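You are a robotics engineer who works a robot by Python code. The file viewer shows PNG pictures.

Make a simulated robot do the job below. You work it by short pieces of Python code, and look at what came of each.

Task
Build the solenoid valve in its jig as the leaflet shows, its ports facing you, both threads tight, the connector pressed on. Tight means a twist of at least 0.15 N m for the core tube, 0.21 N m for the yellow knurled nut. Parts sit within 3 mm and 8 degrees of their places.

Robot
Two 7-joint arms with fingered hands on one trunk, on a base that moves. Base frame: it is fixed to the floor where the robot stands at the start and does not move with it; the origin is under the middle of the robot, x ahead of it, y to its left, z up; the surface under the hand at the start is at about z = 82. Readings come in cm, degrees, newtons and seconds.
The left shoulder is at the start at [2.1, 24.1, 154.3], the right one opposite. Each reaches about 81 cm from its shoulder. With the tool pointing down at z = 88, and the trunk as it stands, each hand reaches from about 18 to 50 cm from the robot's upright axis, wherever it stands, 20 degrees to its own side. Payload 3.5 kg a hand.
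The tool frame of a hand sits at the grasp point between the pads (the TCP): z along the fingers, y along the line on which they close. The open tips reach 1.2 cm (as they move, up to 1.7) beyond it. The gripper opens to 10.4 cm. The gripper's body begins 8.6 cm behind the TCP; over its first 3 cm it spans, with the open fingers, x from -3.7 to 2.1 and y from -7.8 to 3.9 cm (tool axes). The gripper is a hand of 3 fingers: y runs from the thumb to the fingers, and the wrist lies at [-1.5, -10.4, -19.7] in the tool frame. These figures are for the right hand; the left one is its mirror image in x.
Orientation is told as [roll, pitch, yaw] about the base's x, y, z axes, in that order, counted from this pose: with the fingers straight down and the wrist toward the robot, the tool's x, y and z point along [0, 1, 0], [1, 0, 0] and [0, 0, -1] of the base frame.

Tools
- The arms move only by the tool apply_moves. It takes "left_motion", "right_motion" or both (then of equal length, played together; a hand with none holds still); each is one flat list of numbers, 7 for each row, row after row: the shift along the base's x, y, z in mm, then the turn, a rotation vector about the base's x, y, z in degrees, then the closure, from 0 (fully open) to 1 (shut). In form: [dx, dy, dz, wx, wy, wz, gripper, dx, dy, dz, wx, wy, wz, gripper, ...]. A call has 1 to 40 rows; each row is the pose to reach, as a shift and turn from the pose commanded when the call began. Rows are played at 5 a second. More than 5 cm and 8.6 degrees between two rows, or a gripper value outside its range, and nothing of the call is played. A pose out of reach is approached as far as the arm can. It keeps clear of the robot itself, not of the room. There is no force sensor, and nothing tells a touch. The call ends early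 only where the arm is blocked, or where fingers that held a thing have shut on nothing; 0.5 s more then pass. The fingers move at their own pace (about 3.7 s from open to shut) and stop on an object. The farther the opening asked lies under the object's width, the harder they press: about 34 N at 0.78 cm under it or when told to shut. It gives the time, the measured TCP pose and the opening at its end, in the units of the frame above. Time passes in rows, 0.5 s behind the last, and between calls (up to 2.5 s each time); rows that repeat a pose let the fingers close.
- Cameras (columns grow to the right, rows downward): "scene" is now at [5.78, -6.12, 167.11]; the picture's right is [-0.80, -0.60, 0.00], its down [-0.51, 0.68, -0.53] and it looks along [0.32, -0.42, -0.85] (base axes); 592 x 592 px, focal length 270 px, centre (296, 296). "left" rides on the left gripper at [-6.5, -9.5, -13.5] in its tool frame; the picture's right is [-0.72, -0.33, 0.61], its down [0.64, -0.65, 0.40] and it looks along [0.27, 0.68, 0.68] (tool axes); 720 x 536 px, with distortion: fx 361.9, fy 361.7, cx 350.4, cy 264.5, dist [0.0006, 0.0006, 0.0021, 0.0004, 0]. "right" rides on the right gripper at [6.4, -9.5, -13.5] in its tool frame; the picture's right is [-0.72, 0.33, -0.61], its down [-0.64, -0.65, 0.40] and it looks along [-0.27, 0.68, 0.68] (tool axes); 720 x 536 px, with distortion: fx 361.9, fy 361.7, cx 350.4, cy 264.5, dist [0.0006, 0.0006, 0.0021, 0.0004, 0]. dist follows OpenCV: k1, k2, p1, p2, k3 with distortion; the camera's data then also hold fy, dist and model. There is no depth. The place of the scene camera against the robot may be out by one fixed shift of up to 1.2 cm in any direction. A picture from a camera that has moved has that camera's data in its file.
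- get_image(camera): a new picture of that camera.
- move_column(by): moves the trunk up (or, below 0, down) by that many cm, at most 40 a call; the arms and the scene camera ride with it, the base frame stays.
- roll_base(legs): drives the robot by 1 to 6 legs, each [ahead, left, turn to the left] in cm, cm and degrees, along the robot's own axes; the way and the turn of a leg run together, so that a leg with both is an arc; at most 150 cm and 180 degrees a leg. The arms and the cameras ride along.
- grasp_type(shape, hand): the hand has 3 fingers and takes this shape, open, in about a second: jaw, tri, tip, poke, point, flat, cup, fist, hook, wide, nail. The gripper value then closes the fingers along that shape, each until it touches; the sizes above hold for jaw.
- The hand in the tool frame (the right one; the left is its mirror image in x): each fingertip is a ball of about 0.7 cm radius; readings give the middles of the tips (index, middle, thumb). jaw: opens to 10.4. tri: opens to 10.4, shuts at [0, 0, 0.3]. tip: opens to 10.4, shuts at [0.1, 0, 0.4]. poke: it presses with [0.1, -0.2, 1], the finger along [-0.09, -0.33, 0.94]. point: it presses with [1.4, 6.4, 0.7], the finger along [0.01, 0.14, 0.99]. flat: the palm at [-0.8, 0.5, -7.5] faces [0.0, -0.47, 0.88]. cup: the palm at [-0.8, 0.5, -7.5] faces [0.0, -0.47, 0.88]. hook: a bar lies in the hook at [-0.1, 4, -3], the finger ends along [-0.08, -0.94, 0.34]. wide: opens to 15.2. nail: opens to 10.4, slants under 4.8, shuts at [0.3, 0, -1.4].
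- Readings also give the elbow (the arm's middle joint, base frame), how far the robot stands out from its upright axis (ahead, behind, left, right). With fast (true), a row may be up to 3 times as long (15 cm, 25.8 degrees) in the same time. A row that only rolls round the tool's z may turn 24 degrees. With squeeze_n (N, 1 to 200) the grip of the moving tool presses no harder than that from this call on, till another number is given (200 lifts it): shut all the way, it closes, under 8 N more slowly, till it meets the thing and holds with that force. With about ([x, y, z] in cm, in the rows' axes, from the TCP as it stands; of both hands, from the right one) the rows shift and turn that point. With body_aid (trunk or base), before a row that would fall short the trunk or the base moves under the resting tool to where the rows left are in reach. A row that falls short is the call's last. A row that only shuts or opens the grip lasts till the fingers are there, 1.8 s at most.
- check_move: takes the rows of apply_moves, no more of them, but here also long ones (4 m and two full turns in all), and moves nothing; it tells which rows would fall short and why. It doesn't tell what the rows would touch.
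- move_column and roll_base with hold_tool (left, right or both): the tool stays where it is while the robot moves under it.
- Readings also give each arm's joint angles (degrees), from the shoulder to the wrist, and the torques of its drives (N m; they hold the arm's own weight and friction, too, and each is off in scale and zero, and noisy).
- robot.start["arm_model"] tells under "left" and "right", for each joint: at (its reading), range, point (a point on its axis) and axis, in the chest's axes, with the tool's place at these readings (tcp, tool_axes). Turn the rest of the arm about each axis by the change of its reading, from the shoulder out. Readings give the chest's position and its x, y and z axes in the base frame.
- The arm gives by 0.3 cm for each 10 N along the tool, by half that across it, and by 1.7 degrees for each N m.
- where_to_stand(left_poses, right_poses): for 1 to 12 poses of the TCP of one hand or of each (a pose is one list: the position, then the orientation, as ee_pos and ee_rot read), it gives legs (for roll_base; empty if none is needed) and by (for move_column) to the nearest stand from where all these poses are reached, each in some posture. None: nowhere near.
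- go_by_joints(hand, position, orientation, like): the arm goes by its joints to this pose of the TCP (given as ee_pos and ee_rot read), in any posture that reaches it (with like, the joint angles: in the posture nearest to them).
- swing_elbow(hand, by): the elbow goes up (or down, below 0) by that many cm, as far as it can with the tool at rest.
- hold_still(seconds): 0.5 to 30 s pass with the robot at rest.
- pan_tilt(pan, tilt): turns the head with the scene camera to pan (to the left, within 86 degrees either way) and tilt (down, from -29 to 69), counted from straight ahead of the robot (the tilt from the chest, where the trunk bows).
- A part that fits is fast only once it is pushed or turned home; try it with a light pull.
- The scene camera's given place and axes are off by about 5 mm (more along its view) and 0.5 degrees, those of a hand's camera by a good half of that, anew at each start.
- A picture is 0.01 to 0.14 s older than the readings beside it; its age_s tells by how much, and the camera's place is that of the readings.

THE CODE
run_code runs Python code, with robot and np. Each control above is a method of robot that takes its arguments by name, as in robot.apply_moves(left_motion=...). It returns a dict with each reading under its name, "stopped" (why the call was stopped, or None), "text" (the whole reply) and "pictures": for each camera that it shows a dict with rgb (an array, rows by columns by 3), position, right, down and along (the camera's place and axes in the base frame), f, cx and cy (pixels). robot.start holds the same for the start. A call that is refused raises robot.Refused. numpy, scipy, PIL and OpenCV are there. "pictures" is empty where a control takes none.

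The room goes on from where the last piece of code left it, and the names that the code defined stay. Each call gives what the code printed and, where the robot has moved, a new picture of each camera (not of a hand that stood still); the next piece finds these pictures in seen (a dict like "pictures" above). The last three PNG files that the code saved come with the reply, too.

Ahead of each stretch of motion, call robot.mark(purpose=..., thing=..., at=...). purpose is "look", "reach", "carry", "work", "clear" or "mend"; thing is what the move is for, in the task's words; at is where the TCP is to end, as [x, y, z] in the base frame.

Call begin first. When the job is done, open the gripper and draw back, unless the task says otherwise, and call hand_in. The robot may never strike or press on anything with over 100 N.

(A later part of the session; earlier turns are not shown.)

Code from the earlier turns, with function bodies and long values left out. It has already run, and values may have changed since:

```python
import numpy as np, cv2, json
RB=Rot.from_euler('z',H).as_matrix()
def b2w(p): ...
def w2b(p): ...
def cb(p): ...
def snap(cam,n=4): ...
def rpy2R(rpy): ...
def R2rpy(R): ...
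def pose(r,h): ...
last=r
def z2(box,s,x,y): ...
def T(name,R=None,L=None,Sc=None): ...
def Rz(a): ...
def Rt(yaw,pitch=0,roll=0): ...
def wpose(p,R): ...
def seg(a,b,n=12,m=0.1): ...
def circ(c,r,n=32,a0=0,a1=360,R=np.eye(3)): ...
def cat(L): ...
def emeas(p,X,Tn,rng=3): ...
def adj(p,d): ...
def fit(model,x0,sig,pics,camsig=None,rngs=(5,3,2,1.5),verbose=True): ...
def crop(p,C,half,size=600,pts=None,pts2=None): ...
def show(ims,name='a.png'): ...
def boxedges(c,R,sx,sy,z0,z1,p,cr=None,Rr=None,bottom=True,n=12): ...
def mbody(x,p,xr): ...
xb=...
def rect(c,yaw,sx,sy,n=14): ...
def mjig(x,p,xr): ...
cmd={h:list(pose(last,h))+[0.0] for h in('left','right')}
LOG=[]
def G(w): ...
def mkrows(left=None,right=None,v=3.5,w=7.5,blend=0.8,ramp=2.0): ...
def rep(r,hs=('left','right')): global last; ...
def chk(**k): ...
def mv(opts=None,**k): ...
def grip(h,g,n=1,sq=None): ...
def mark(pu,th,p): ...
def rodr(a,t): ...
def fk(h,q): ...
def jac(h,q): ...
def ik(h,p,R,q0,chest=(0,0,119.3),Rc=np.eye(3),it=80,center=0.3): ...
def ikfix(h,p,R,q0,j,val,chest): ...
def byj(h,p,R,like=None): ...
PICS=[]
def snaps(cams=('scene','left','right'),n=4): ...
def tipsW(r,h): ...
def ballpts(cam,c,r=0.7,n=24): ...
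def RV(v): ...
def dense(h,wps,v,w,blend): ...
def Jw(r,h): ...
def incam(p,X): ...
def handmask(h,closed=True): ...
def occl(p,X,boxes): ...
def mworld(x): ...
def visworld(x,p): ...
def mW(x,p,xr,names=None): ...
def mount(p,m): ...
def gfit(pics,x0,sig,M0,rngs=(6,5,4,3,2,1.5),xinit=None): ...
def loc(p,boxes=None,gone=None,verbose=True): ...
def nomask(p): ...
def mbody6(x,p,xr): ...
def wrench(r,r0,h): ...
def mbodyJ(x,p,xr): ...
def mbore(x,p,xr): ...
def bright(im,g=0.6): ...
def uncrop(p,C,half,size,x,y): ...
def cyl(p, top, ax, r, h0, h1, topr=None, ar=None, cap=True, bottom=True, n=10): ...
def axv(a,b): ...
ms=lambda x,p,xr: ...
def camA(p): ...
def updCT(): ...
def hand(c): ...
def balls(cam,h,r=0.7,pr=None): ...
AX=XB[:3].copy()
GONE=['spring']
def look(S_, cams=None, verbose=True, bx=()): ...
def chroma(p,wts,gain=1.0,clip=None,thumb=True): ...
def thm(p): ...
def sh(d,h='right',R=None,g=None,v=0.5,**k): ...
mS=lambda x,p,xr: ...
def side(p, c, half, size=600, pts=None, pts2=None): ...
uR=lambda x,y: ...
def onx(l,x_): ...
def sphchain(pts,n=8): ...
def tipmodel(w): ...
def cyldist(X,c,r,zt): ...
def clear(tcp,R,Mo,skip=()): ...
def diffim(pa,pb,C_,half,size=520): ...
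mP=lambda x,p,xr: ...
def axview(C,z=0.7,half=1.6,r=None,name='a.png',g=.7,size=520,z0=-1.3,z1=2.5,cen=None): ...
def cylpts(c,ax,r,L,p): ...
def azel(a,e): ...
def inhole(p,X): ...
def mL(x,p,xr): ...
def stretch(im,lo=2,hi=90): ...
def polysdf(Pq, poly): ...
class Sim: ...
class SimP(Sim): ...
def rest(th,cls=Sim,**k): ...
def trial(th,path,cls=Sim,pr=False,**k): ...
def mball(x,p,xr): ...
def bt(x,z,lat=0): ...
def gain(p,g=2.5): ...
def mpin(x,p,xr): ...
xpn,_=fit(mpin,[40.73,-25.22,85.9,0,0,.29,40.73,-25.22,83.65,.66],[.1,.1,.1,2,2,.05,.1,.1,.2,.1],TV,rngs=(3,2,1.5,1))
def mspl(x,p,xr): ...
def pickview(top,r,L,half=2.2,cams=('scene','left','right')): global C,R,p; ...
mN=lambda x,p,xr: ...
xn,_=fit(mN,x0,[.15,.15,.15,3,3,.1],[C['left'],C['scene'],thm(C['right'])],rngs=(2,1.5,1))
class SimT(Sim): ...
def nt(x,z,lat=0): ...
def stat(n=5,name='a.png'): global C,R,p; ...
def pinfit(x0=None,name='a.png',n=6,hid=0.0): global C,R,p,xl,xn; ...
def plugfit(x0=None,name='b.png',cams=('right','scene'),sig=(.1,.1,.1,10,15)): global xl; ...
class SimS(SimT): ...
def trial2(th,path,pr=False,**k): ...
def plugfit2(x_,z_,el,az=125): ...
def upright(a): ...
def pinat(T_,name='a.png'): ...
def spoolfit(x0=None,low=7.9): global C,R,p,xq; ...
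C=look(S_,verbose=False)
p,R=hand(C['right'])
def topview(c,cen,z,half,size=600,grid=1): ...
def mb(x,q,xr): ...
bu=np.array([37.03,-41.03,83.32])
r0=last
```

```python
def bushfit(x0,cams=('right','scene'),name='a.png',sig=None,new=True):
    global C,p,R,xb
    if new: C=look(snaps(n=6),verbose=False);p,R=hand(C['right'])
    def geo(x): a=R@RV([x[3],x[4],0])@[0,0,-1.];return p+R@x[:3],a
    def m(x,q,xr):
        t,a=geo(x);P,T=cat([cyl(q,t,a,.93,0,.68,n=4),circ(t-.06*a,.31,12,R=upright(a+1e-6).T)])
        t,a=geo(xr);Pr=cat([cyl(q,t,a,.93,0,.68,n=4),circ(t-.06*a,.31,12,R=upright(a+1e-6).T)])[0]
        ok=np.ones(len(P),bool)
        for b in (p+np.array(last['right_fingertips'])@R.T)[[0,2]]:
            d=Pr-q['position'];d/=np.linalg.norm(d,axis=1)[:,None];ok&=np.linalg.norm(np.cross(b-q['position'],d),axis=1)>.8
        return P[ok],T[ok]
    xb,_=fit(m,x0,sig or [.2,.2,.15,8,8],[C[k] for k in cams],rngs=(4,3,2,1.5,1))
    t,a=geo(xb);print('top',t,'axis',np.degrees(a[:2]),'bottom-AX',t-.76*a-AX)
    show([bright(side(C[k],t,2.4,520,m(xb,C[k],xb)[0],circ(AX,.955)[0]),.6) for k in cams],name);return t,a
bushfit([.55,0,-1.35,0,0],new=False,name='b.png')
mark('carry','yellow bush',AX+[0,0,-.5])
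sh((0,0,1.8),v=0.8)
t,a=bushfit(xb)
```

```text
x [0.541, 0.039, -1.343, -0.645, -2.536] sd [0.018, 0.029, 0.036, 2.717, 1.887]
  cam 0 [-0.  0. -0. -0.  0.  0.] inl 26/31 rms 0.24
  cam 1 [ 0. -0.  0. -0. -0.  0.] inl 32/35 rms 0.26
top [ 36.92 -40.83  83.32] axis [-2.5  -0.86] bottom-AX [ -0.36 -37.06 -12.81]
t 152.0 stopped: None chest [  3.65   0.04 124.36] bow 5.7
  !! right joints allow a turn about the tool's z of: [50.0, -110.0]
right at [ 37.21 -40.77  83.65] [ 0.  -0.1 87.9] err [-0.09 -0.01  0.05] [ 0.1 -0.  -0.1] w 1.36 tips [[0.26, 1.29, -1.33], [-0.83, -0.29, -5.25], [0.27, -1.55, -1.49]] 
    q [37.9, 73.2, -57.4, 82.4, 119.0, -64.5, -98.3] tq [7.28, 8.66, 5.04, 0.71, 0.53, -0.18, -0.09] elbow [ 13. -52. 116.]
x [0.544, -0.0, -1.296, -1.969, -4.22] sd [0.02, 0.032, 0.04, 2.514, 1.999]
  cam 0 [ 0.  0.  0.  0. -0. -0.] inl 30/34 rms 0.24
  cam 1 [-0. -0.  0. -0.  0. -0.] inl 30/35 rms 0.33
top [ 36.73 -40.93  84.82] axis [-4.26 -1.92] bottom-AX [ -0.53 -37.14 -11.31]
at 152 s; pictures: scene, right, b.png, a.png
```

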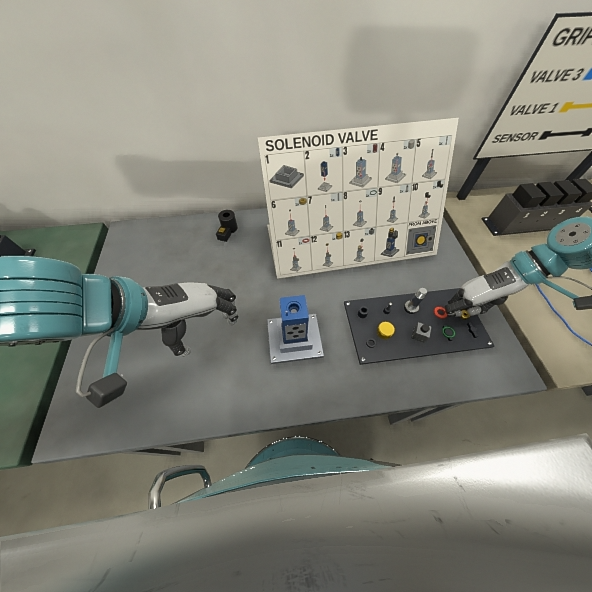

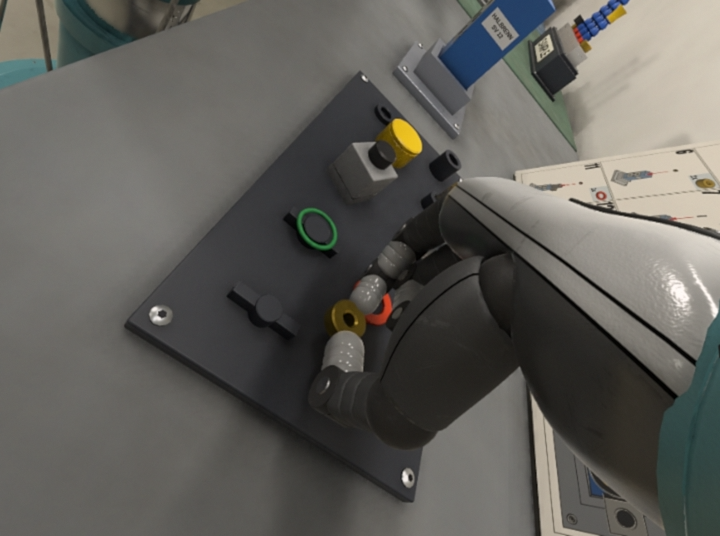

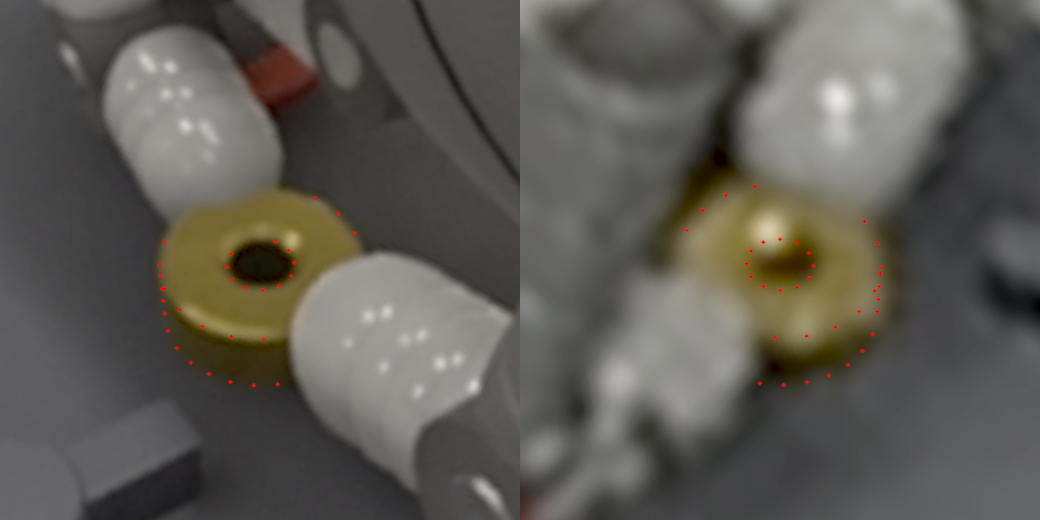

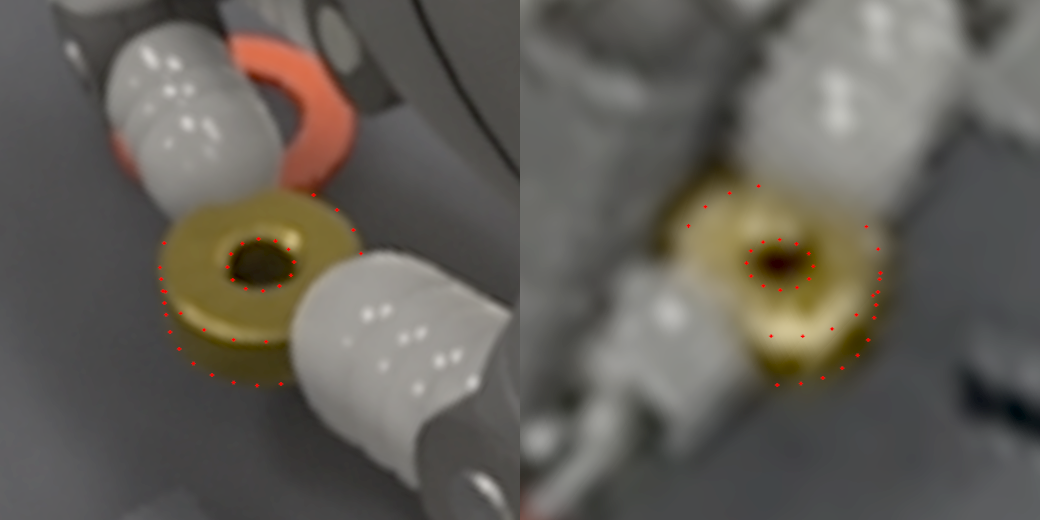

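```python
T=AX-Rt(45)@[.54,0,-.54]+[.15,-.03,.08]
K=dict(right=[((37.3,-40.7,91),Rt(80),None),((37.5,-18,98.5),Rt(55),None),(T+[0,0,3.0],Rt(45),None),(T+[0,0,.65],None,None,1.0)],v=3.2)
chk(**K);mv(**K);r0=last
t,a=bushfit(xb,cams=('right','scene','left'))
```

```text
19 rows: every row is in reach
right fingertips at the last pose, as now bent (base frame): [[25.3, -38.5, 97.0], [24.2, -40.2, 101.0], [22.6, -39.5, 97.1]]
t 156.1 stopped: None chest [  3.66   0.04 124.31] bow 5.7
  !! right joints allow a turn about the tool's z of: [50.0, -220.0]
right at [37.98 -4.17 95.52] [ 0.  -0.2 45.1] err [ 0.14 -0.   -0.04] [ 0.1 -0.1  0.1] w 1.35 tips [[0.26, 1.29, -1.33], [-0.83, -0.29, -5.25], [0.35, -1.46, -1.54]] 
    q [54.2, 35.7, -66.4, 131.1, 39.4, -78.8, 37.8] tq [8.86, -0.48, 4.81, 2.4, -0.33, 0.57, -0.11] elbow [ 26. -39. 108.]
x [0.574, -0.023, -1.319, -0.302, -2.094] sd [0.012, 0.012, 0.014, 1.766, 1.0]
  cam 0 [-0.  0. -0.  0.  0.  0.] inl 31/33 rms 0.30
  cam 1 [ 0. -0.  0. -0. -0. -0.] inl 33/37 rms 0.26
  cam 2 [ 0. -0.  0. -0. -0.  0.] inl 30/37 rms 0.27
top [37.35 -3.73 96.77] axis [-1.87  1.33] bottom-AX [0.05 0.01 0.65]
at 156 s; pictures: scene, right, a.png
```

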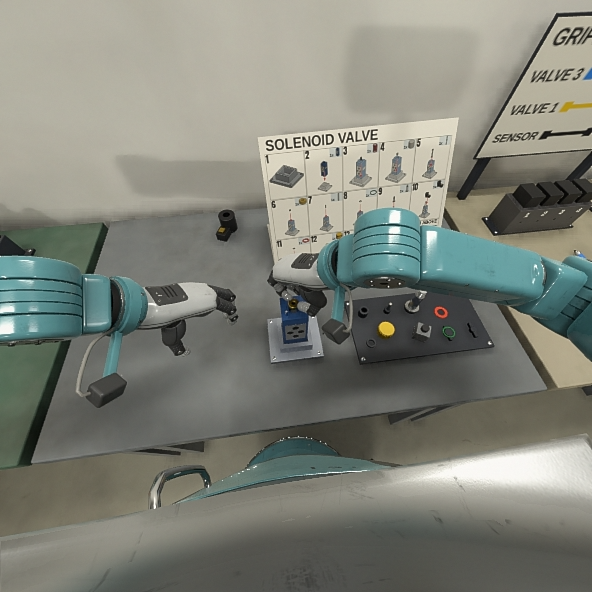

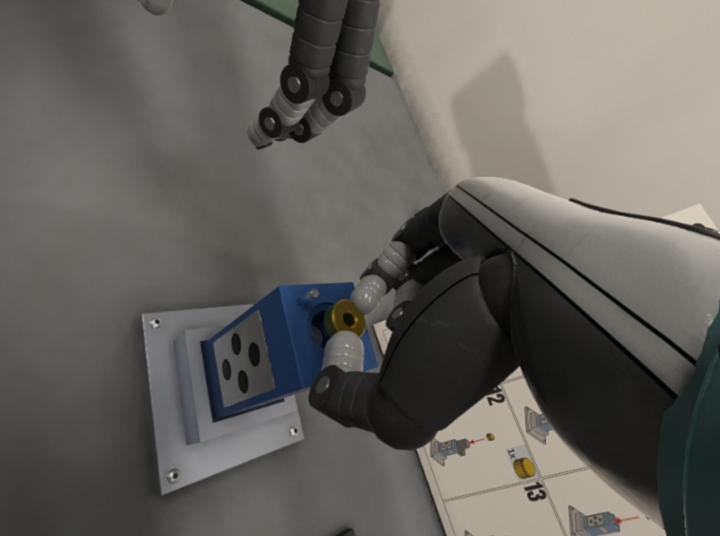

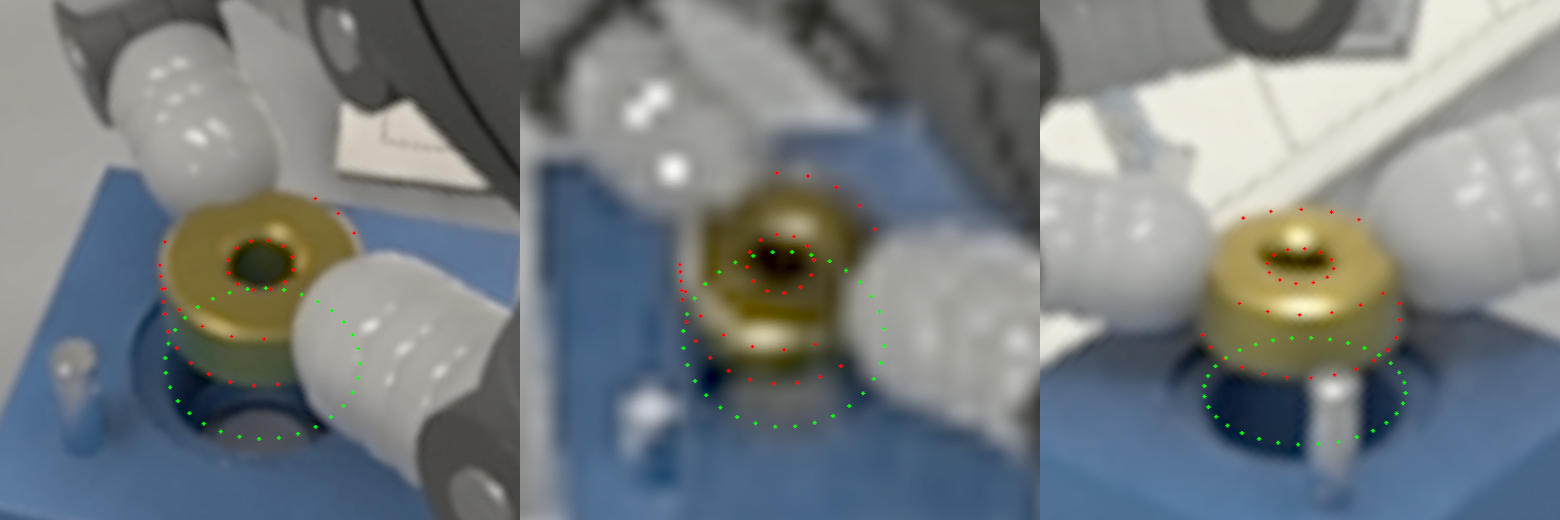

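```python
sh((-.03,0,-.64),v=0.3);print(wrench(last,r0,'right'))
t,a=bushfit(xb,cams=('right','scene','left'))
```

```text
t 157.3 stopped: None chest [  3.67   0.04 124.31] bow 5.7
  !! right joints allow a turn about the tool's z of: [50.0, -220.0]
right at [37.81 -4.26 95.03] [ 0.  -0.2 45.1] err [-0.   -0.09  0.11] [ 0.1 -0.1  0.1] w 1.35 tips [[0.26, 1.29, -1.33], [-0.83, -0.29, -5.25], [0.35, -1.46, -1.54]] 
    q [53.4, 36.0, -66.7, 131.0, 38.6, -78.1, 37.6] tq [8.68, 0.48, 4.81, 2.48, -0.35, 0.67, -0.12] elbow [ 26. -39. 108.]
[-0.1 -0.1 -0.2]
x [0.565, -0.005, -1.301, -0.804, -2.896] sd [0.013, 0.014, 0.015, 1.807, 0.998]
  cam 0 [-0.  0. -0.  0.  0.  0.] inl 32/33 rms 0.26
  cam 1 [ 0.  0.  0.  0. -0.  0.] inl 32/36 rms 0.37
  cam 2 [-0. -0.  0. -0. -0. -0.] inl 29/38 rms 0.32
top [37.22 -3.83 96.22] axis [-2.77  1.51] bottom-AX [-0.06 -0.09  0.09]
at 157 s; pictures: scene, right, a.png
```

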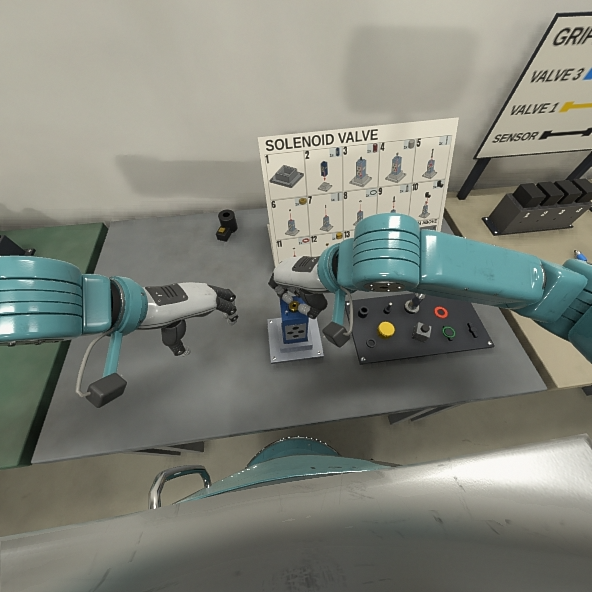

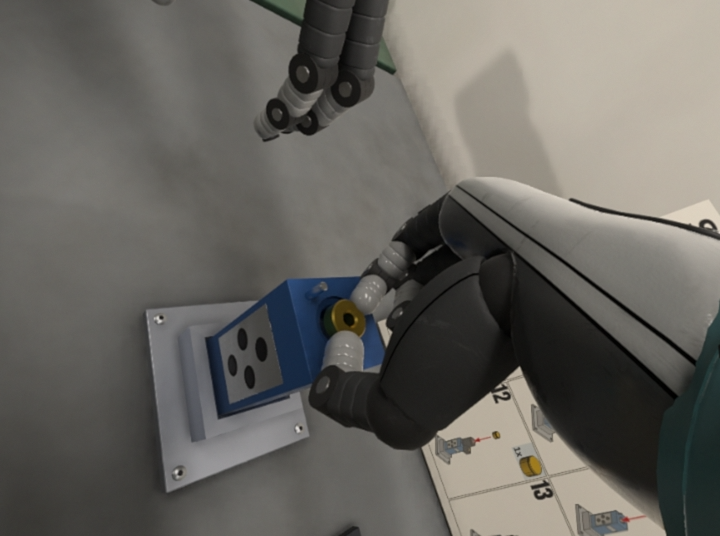

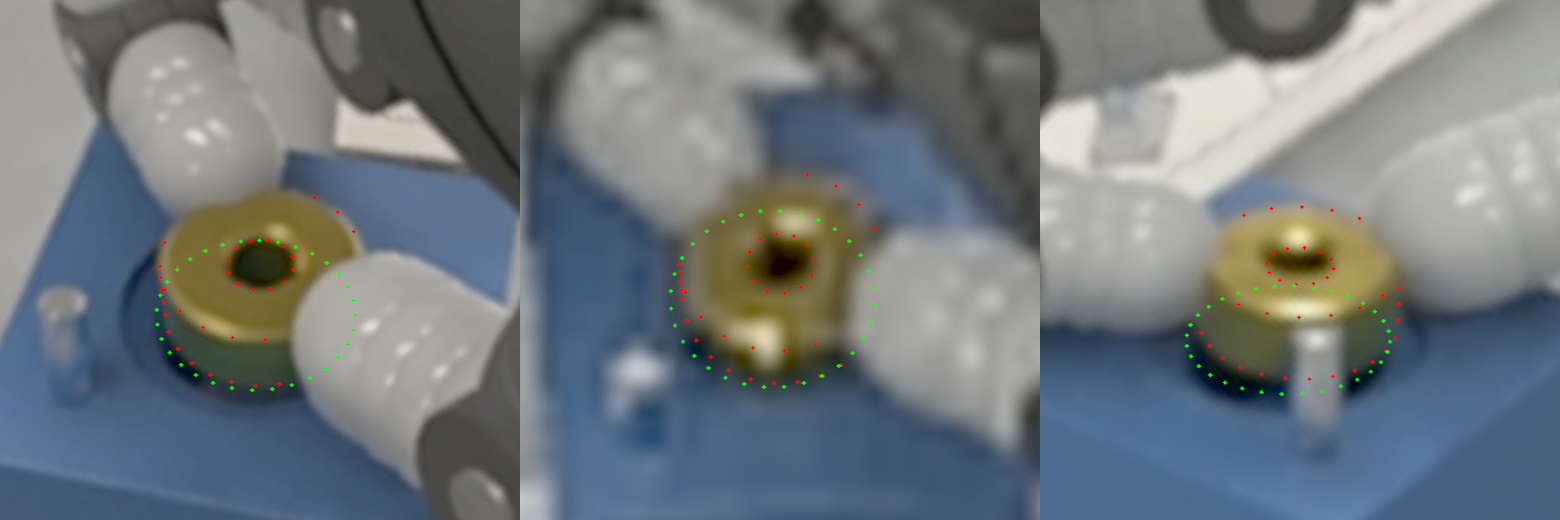

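```python
sh((.05,.06,-.12),v=0.2);print(wrench(last,r0,'right'))
t,a=bushfit(xb,cams=('right','scene','left'))
```

```text
t 157.9 stopped: None chest [  3.66   0.04 124.31] bow 5.7
  !! right joints allow a turn about the tool's z of: [50.0, -220.0]
right at [37.94 -4.17 94.85] [-0.  -0.3 45.1] err [ 0.07 -0.06  0.05] [ 0.2 -0.2  0.1] w 1.36 tips [[0.26, 1.29, -1.33], [-0.83, -0.29, -5.25], [0.35, -1.46, -1.54]] 
    q [53.3, 36.1, -66.7, 130.7, 38.5, -77.7, 37.4] tq [8.2, 0.73, 4.17, 2.09, -0.29, 0.54, -0.14] elbow [ 26. -39. 107.]
[-0.3 -0.3  1.8]
x [0.572, -0.02, -1.322, -0.567, -2.709] sd [0.013, 0.013, 0.015, 1.893, 1.127]
  cam 0 [-0. -0. -0. -0.  0. -0.] inl 31/33 rms 0.29
  cam 1 [ 0.  0.  0.  0. -0.  0.] inl 26/37 rms 0.38
  cam 2 [-0. -0.  0. -0. -0. -0.] inl 27/37 rms 0.23
top [37.31 -3.84 96.13] axis [-2.53  1.53] bottom-AX [ 0.02 -0.1   0.  ]
at 158 s; pictures: scene, a.png
```

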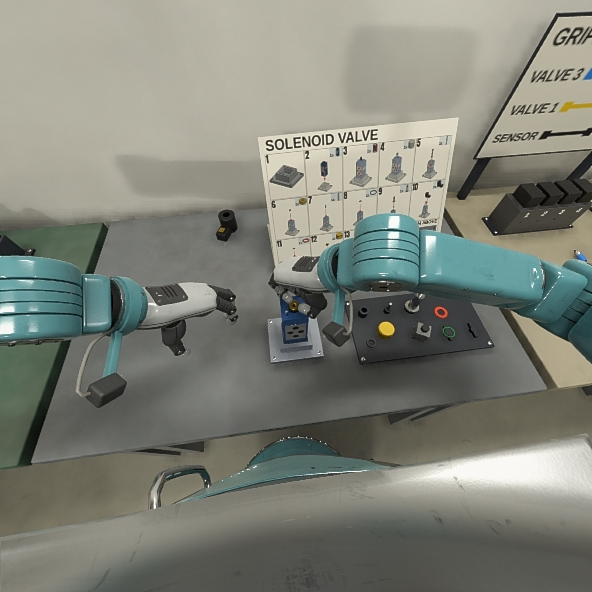

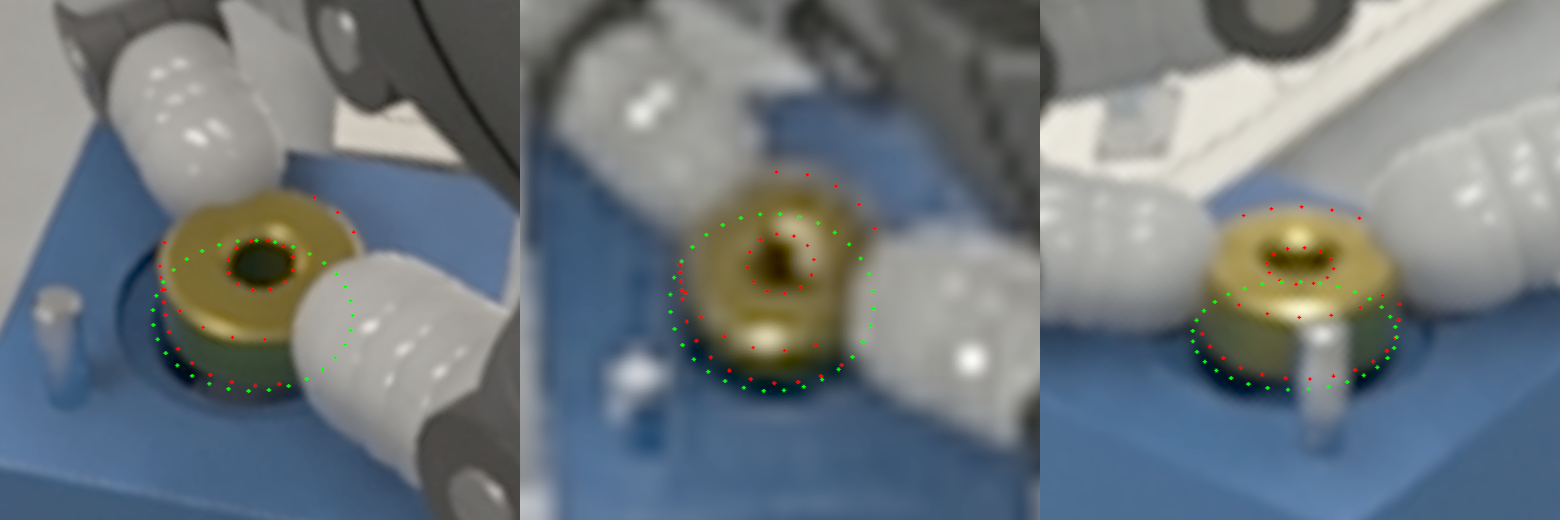

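```python
sh((-.02,.07,0),v=0.2);print(wrench(last,r0,'right'))
t,a=bushfit(xb,cams=('right','scene','left'))
```

```text
t 158.6 stopped: None chest [  3.65   0.03 124.31] bow 5.7
  !! right joints allow a turn about the tool's z of: [50.0, -220.0]
right at [37.96 -4.11 94.83] [-0.  -0.3 45.1] err [ 0.11 -0.07  0.03] [ 0.2 -0.2  0.1] w 1.39 tips [[0.26, 1.29, -1.33], [-0.83, -0.29, -5.25], [0.17, -1.5, -1.55]] 
    q [53.3, 35.9, -66.8, 130.6, 38.4, -77.8, 37.5] tq [7.83, -0.26, 4.11, 2.18, -0.26, 0.57, -0.09] elbow [ 26. -39. 107.]
[-0.2 -0.9  2.1]
x [0.556, -0.028, -1.346, 0.301, -2.382] sd [0.014, 0.014, 0.017, 1.914, 1.083]
  cam 0 [ 0. -0. -0. -0. -0. -0.] inl 32/34 rms 0.34
  cam 1 [ 0.  0.  0.  0. -0.  0.] inl 28/38 rms 0.32
  cam 2 [-0. -0. -0.  0.  0. -0.] inl 30/39 rms 0.25
top [37.33 -3.79 96.14] axis [-1.67  1.9 ] bottom-AX [ 0.04 -0.06  0.01]
at 159 s; pictures: scene, a.png
```

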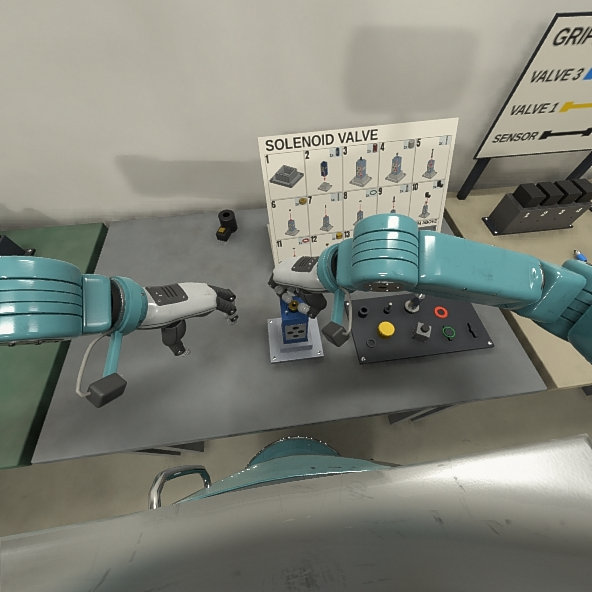

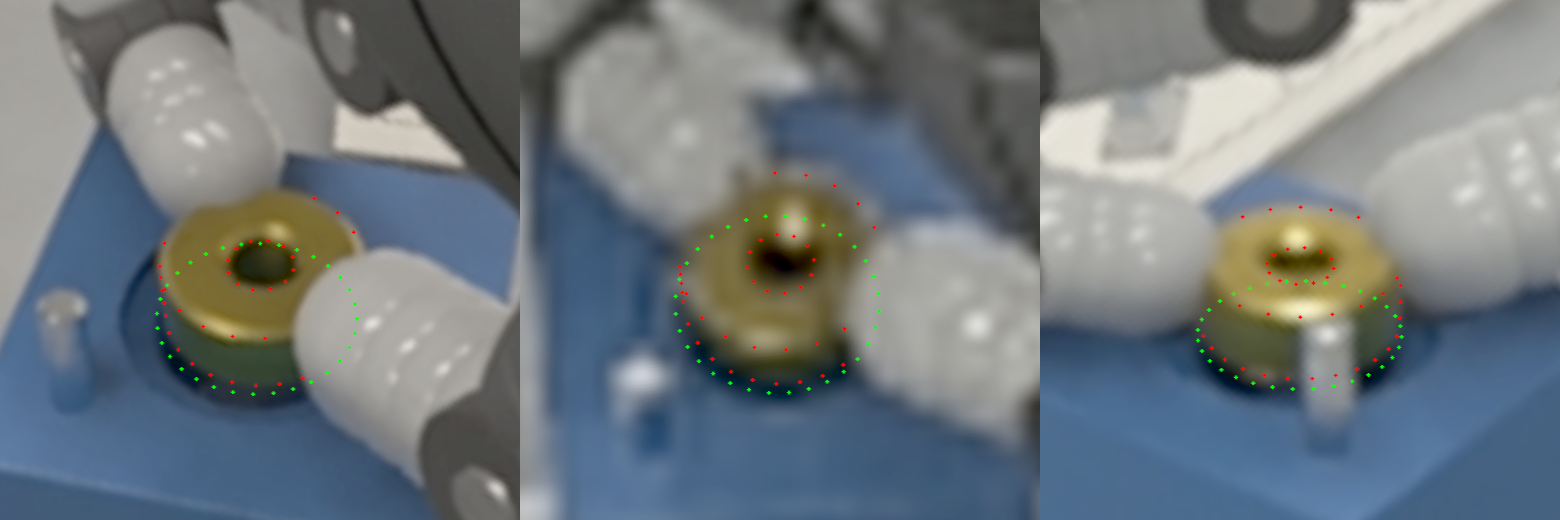

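```python
P=cmd['right'][0]+[-.04,.04,0]
d=(P-cmd['right'][0])@RB.T*10
r=robot.apply_moves(right_motion=[*d,0,0,0,1.]*2+[*d,0,0,0,G(2.9)]);cmd['right'][0]=P;cmd['right'][2]=G(2.9);rep(r,['right'])
C=look(snaps(),verbose=False);axview(C,z=0,half=2.2,z1=0.01,z0=0)
```

```text
t 160.6 stopped: None chest [  3.67   0.04 124.31] bow 5.7
  !! right joints allow a turn about the tool's z of: [50.0, -220.0]
right at [38.02 -4.17 94.98] [ 0.  -0.2 45.1] err [ 0.21 -0.17  0.18] [ 0.1 -0.1  0.1] w 2.94 tips [[0.18, 1.99, -1.49], [-0.91, -0.36, -4.89], [0.16, -2.25, -1.57]] 
    q [53.4, 35.7, -66.8, 130.5, 38.4, -77.9, 37.5] tq [8.55, -0.05, 4.42, 2.38, -0.33, 0.62, -0.12] elbow [ 26. -39. 107.]
at 161 s; pictures: scene, right, a.png
```

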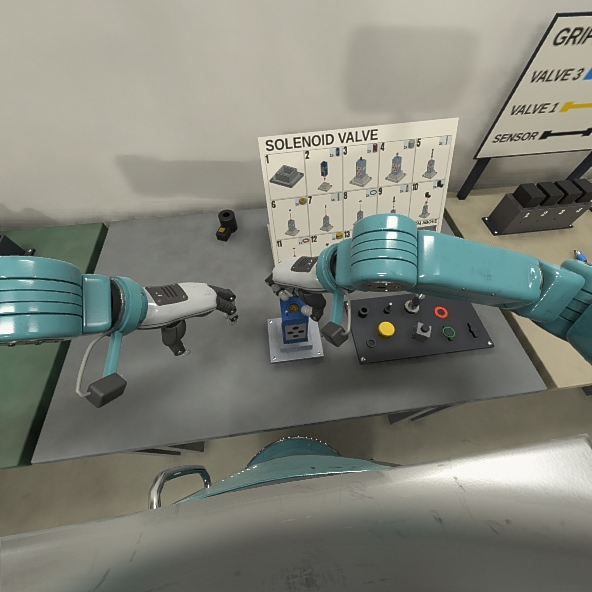

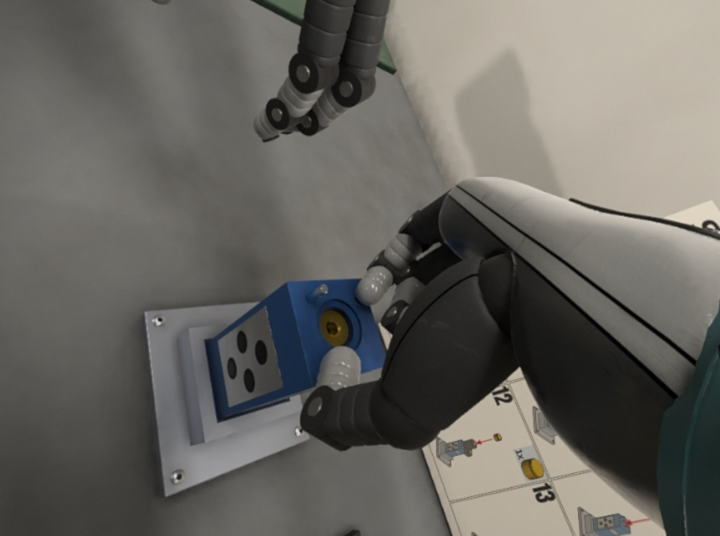

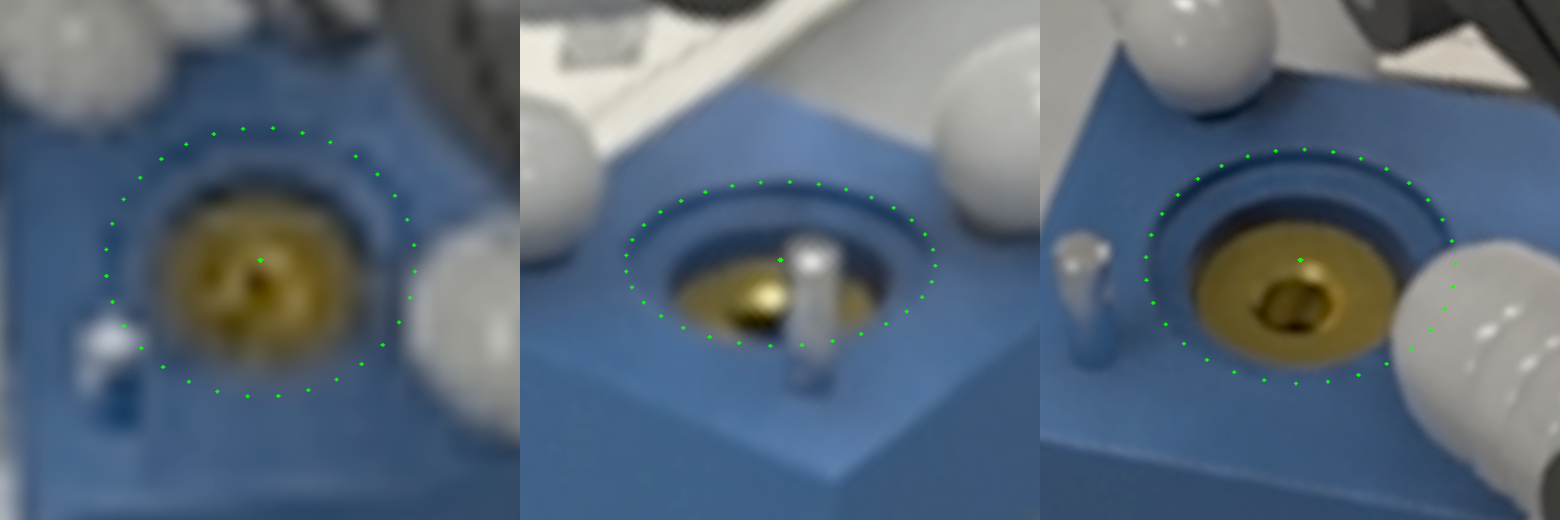

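```python
def mh(x,q,xr): return circ(AX+x[:3],x[3],20)
xh,_=fit(mh,[-.03,.03,-.58,.31],[.1,.1,.1,.03],[C['right'],C['scene']],rngs=(2,1.5,1))
show([bright(side(C[k],AX+[0,0,-.5],1.3,520,mh(xh,0,0)[0]),.6) for k in C])
for i,(r_,c_) in enumerate(LOG):
    if abs(c_['right'][0][1]+25.2)<1.5: print(i,r_['time'],c_['right'][0],R2rpy(c_['right'][1]),round(float(c_['right'][2]),3),r_['right_gripper_width'],r_['right_fingertips'])
print(xpn,xn)
def mp(x,q,xr): return cyl(q,x[:3],axv(x[3],x[4]),.295,0,2.1,bottom=False)
xp2,_=fit(mp,[*xpn[:3],0,0],[.1,.1,.1,3,3],[C['left'],C['scene']],rngs=(2,1.5,1))
```

```text
x [-0.022, 0.041, -0.584, 0.314] sd [0.058, 0.017, 0.072, 0.009]
  cam 0 [ 0.  0.  0.  0. -0.  0.] inl 18/20 rms 0.17
  cam 1 [-0. -0. -0. -0.  0. -0.] inl 13/20 rms 0.37
40 91.2 [ 40.72 -25.24  85.35] [ 0.  0. 30.] 0.788 2.49 [[-0.01, 1.83, 0.36], [-0.84, -0.39, -4.72], [-0.01, -1.88, 0.32]]
41 91.9 [ 40.83 -25.21  85.35] [ 0.  0. 30.] 0.788 2.5 [[-0.01, 1.83, 0.36], [-0.84, -0.39, -4.72], [-0.01, -1.88, 0.32]]
42 94.1 [ 40.83 -25.21  85.35] [ 0.  0. 30.] 1.0 0.41 [[0.19, 0.61, 0.34], [-0.87, -0.33, -5.35], [-0.07, -0.88, 0.25]]
43 95.6 [ 40.83 -25.21  87.55] [ 0.  0. 30.] 1.0 0.41 [[0.19, 0.61, 0.34], [-0.96, -0.22, -5.86], [-0.07, -0.88, 0.25]]
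54 120.3 [ 40.9  -25.27  86.73] [ 6.56 -5.36 29.69] 1.0 0.4 [[0.21, 0.63, 0.4], [-0.91, -0.17, -5.95], [0.13, -0.99, 0.26]]
55 122.0 [ 40.95 -25.32  85.53] [ 6.56 -5.36 29.69] 1.0 0.4 [[0.21, 0.63, 0.4], [-0.91, -0.17, -5.95], [0.13, -0.99, 0.26]]
56 123.8 [ 40.95 -25.32  85.53] [ 6.56 -5.36 29.69] 0.75 2.69 [[-0.03, 2.08, 0.4], [-0.83, -0.48, -4.86], [-0.01, -2.07, 0.28]]
[ 40.72 -25.24  85.9   -0.33   0.13   0.29  40.73 -25.24  83.68   0.71] [ 0.05  0.08  0.45  1.74 -1.27  2.22]
x [40.764, -25.224, 85.918, -0.563, 0.155] sd [0.031, 0.05, 0.042, 2.148, 1.799]
  cam 0 [-0. -0. -0.  0.  0. -0.] inl 38/40 rms 0.27
  cam 1 [-0. -0.  0. -0.  0. -0.] inl 40/40 rms 0.28
at 161 s; pictures: a.png
```

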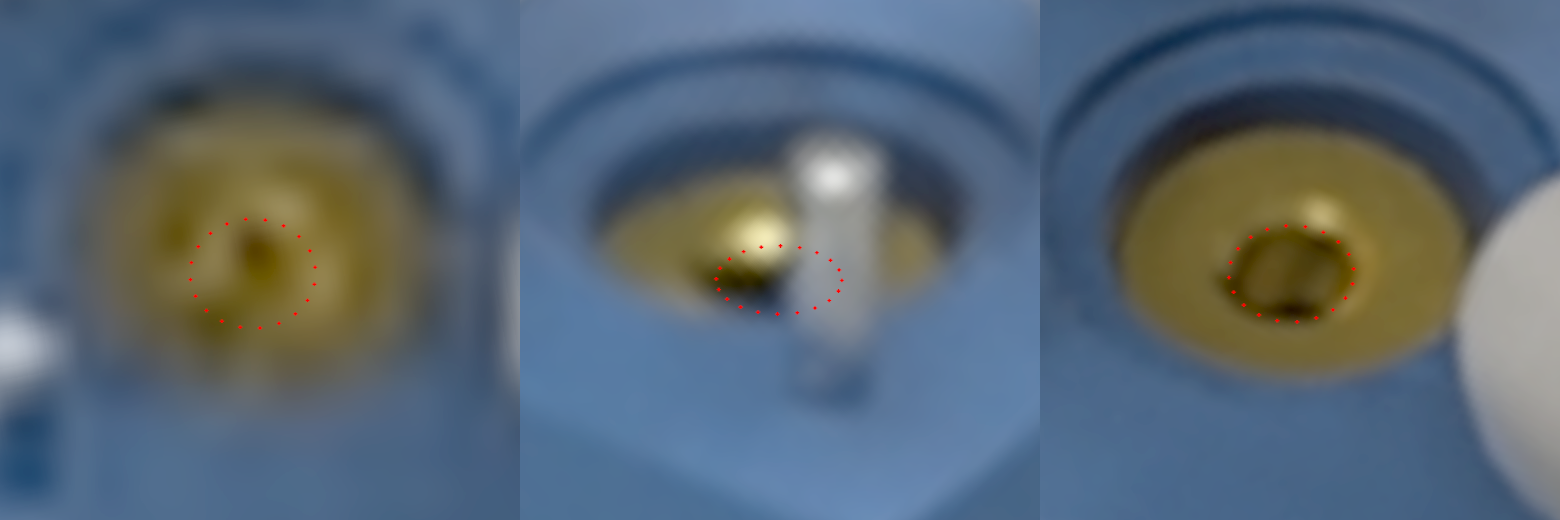

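```python
HOLE=AX+[0,.045,-.52]
T=np.array([40.85,-25.2,85.6])
mark('clear','yellow bush',cmd['right'][0]+[0,0,3])
mark('reach','steel pin',T)
mv(right=[(cmd['right'][0]+[0,0,3.2],None,None,2.0),((40,-16,98),Rt(35),G(5)),((40.85,-25.2,93),Rt(30),G(6))])
rep(robot.grasp_type(shape='tip',hand='right'),['right']);cmd['right'][2]=0
mv(right=[((40.85,-25.2,88),None,G(2.2)),(T,None,None,1.2)])
xpn[:3]=[40.75,-25.23,85.9]
pickview(xpn[:3],.3,2.2)
```

```text
t 163.3 stopped: None chest [  3.66   0.04 124.31] bow 5.7
  !! right joints allow a turn about the tool's z of: [130.0, -210.0]
right at [ 40.82 -25.4   92.78] [ 0.3  0.  30.1] err [-0.03 -0.2  -0.22] [0.3 0.2 0.1] w 5.97 tips [[0.05, 3.67, -0.4], [-0.91, -0.41, -4.61], [-0.03, -3.78, -0.61]] 
    q [39.7, 73.8, -53.6, 129.0, 51.4, -50.6, 28.5] tq [6.77, 5.41, 5.4, 1.8, -0.04, 0.54, -0.16] elbow [ 13. -52. 116.]
t 164.2 stopped: None chest [  3.66   0.04 124.31] bow 5.7
right at [ 40.86 -25.39  92.81] [ 0.3 -0.1 30.1] err [ 0.01 -0.19 -0.19] [0.3 0.1 0.1] w 9.9 tips [[0.04, 5.76, 0.27], [-0.91, -0.41, -4.61], [0.11, -5.86, 0.13]] 
    q [39.7, 73.8, -53.6, 128.9, 51.4, -50.7, 28.5] tq [6.52, 5.49, 5.38, 1.93, -0.12, 0.6, -0.12] elbow [ 13. -52. 116.]
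t 168.6 stopped: None chest [  3.74   0.23 124.42] bow 5.7
  !! right joints allow a turn about the tool's z of: [90.0, -200.0]
right at [ 40.84 -25.23  85.56] [ 0.3 -0.1 30.1] err [-0.01 -0.03 -0.04] [0.3 0.1 0.1] w 2.54 tips [[0.12, 1.76, 0.42], [-0.91, -0.41, -4.61], [0.02, -1.93, 0.19]] 
    q [34.3, 68.8, -59.5, 120.9, 40.6, -42.6, 30.1] tq [6.38, 5.76, 5.03, 2.57, -0.14, 0.56, -0.1] elbow [ 14. -51. 113.]
hand [ 40.81 -25.26  85.49] [ 0.26 -0.08 30.04] top in tool [ 0.06 -0.04 -0.41]
at 169 s; pictures: scene, right, a.png
```

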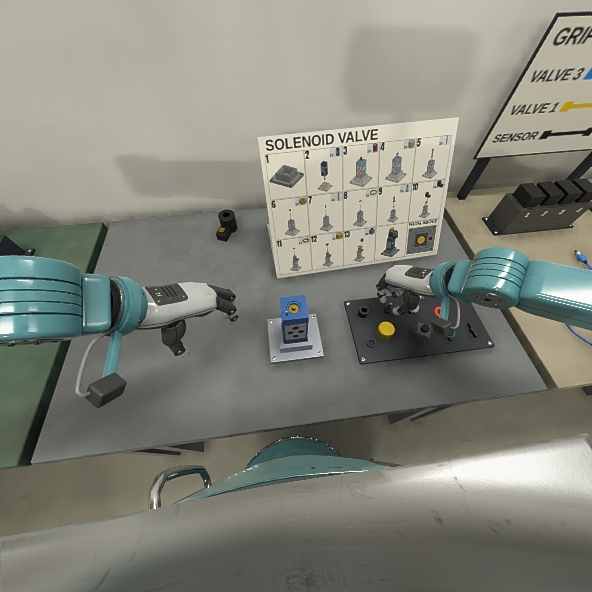

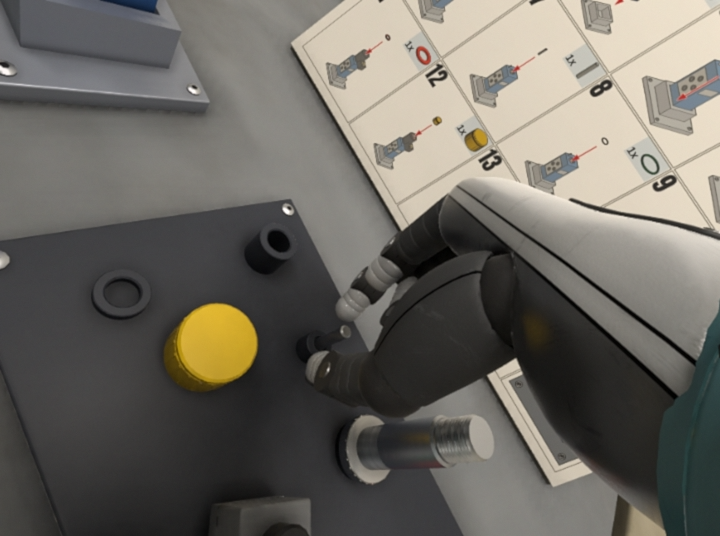

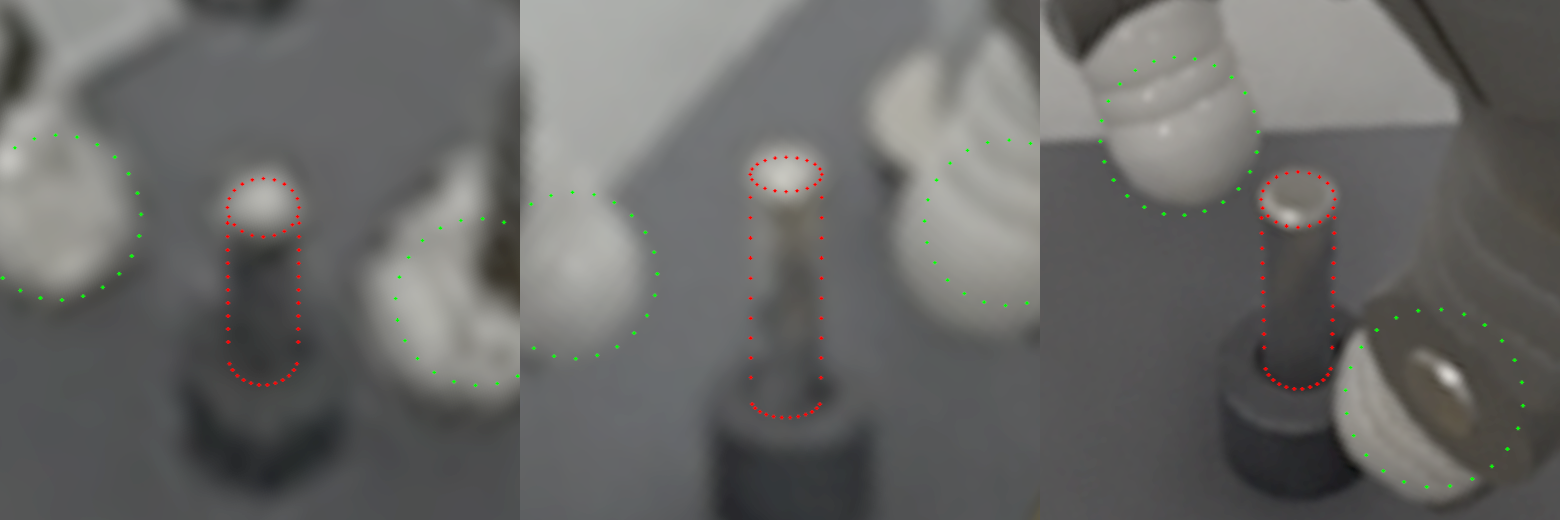

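```python
P=cmd['right'][0]+[-.08,-.05,0]
d=(P-cmd['right'][0])@RB.T*10
r=robot.apply_moves(right_motion=[*d,0,0,0,cmd['right'][2]]+[*d,0,0,0,1.],squeeze_n=10);cmd['right'][0]=P;cmd['right'][2]=1.;rep(r,['right'])
GONE.append('pin')
pickview(xpn[:3],.3,2.2)
```

```text
t 170.3 stopped: None chest [  3.77   0.24 124.42] bow 5.7
  !! right joints allow a turn about the tool's z of: [90.0, -200.0]
right at [ 40.89 -25.19  85.57] [ 0.3 -0.3 30.1] err [ 0.12  0.06 -0.03] [ 0.4 -0.1  0.1] w 0.02 tips [[0.17, 0.32, 0.44], [-0.91, -0.34, -5.29], [0.02, -1.17, 0.24]] 
    q [34.2, 68.8, -59.4, 121.1, 40.3, -42.6, 30.3] tq [5.73, 6.26, 4.39, 2.14, -0.02, 0.11, -0.15] elbow [ 14. -51. 113.]
hand [ 40.78 -25.19  85.52] [ 0.23 -0.15 30.05] top in tool [-0.02 -0.05 -0.38]
at 170 s; pictures: scene, right, a.png
```

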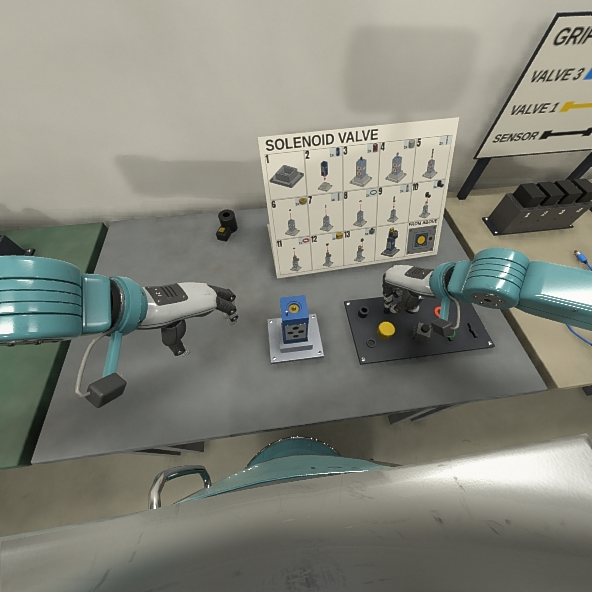

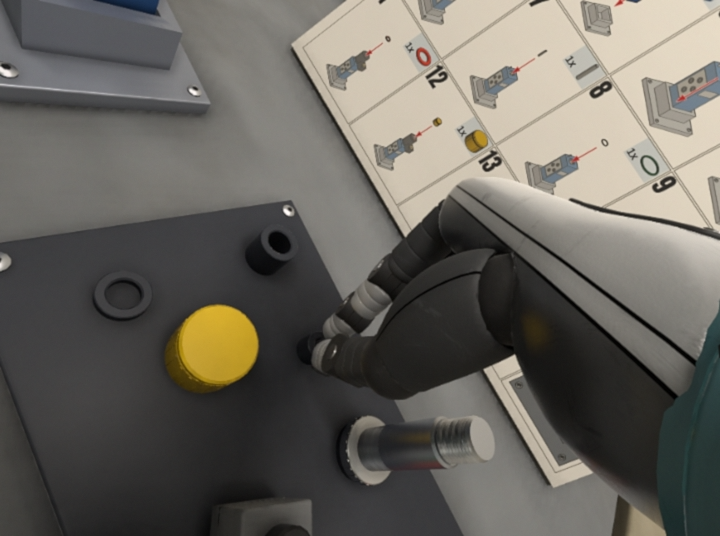

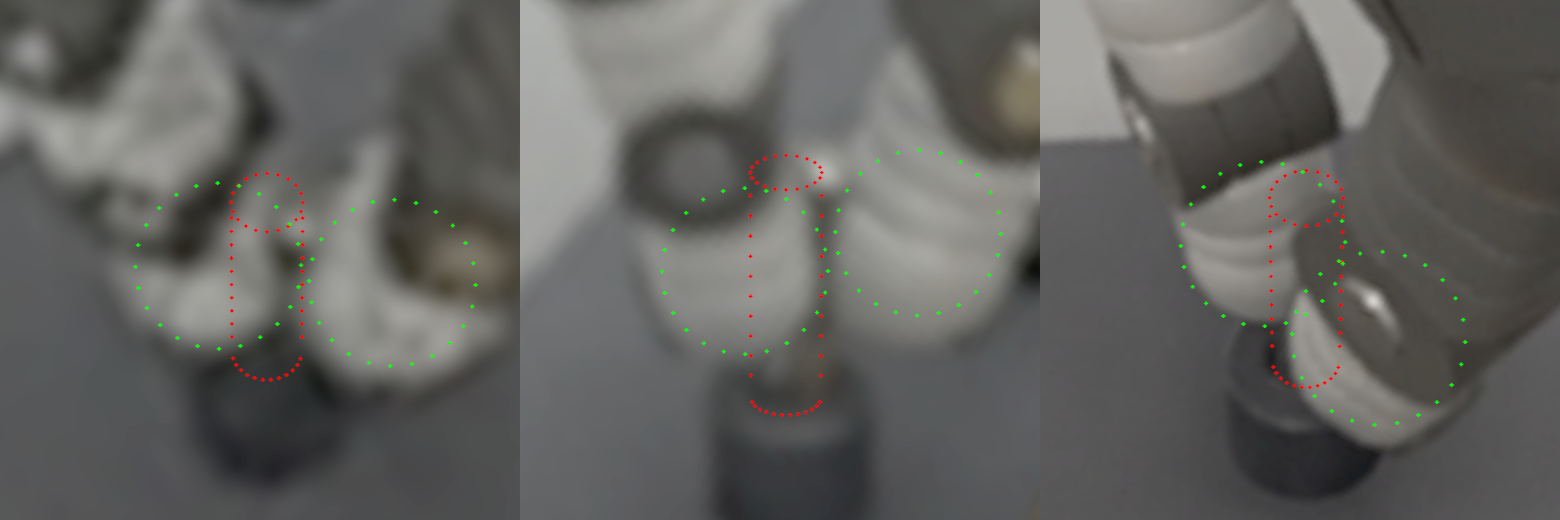

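```python
S_=snaps(n=8);C=look(S_,verbose=False)
show([bright(side(C[k],xpn[:3]+[0,0,-1.2],2.2,520),.7) for k in C])
print(wrench(last,LOG[-2][0],'right'))
old=[S for S in PICS if abs(S[list(S)[0]]['r']['time']-94.1)<.1 or abs(S[list(S)[0]]['r']['time']-91.9)<.1 or abs(S[list(S)[0]]['r']['time']-95.6)<.1]
print([(S[list(S)[0]]['r']['time'],list(S)) for S in old])
g0=list(GONE);GONE[:]=['spring','plug','pin']
for S,nm in zip(old[-2:],('b.png','c.png')):
    Co=look(S,verbose=False);po,Ro=hand(Co['right']);print(po,(np.array([40.72,-25.24,85.9])-po)@Ro)
    show([bright(side(Co[k],po+[0,0,-.8],2.2,520),.7) for k in Co],nm)
GONE[:]=g0
```

```text
[1.5 1.3 0.8]
[(94.1, ['scene', 'left', 'right']), (95.6, ['scene', 'left', 'right'])]
[ 40.67 -25.25  85.27] [-0.01  0.05 -0.63]
[ 40.74 -25.24  87.54] [ 0.   -0.01  1.64]
at 170 s; pictures: a.png, b.png, c.png
```

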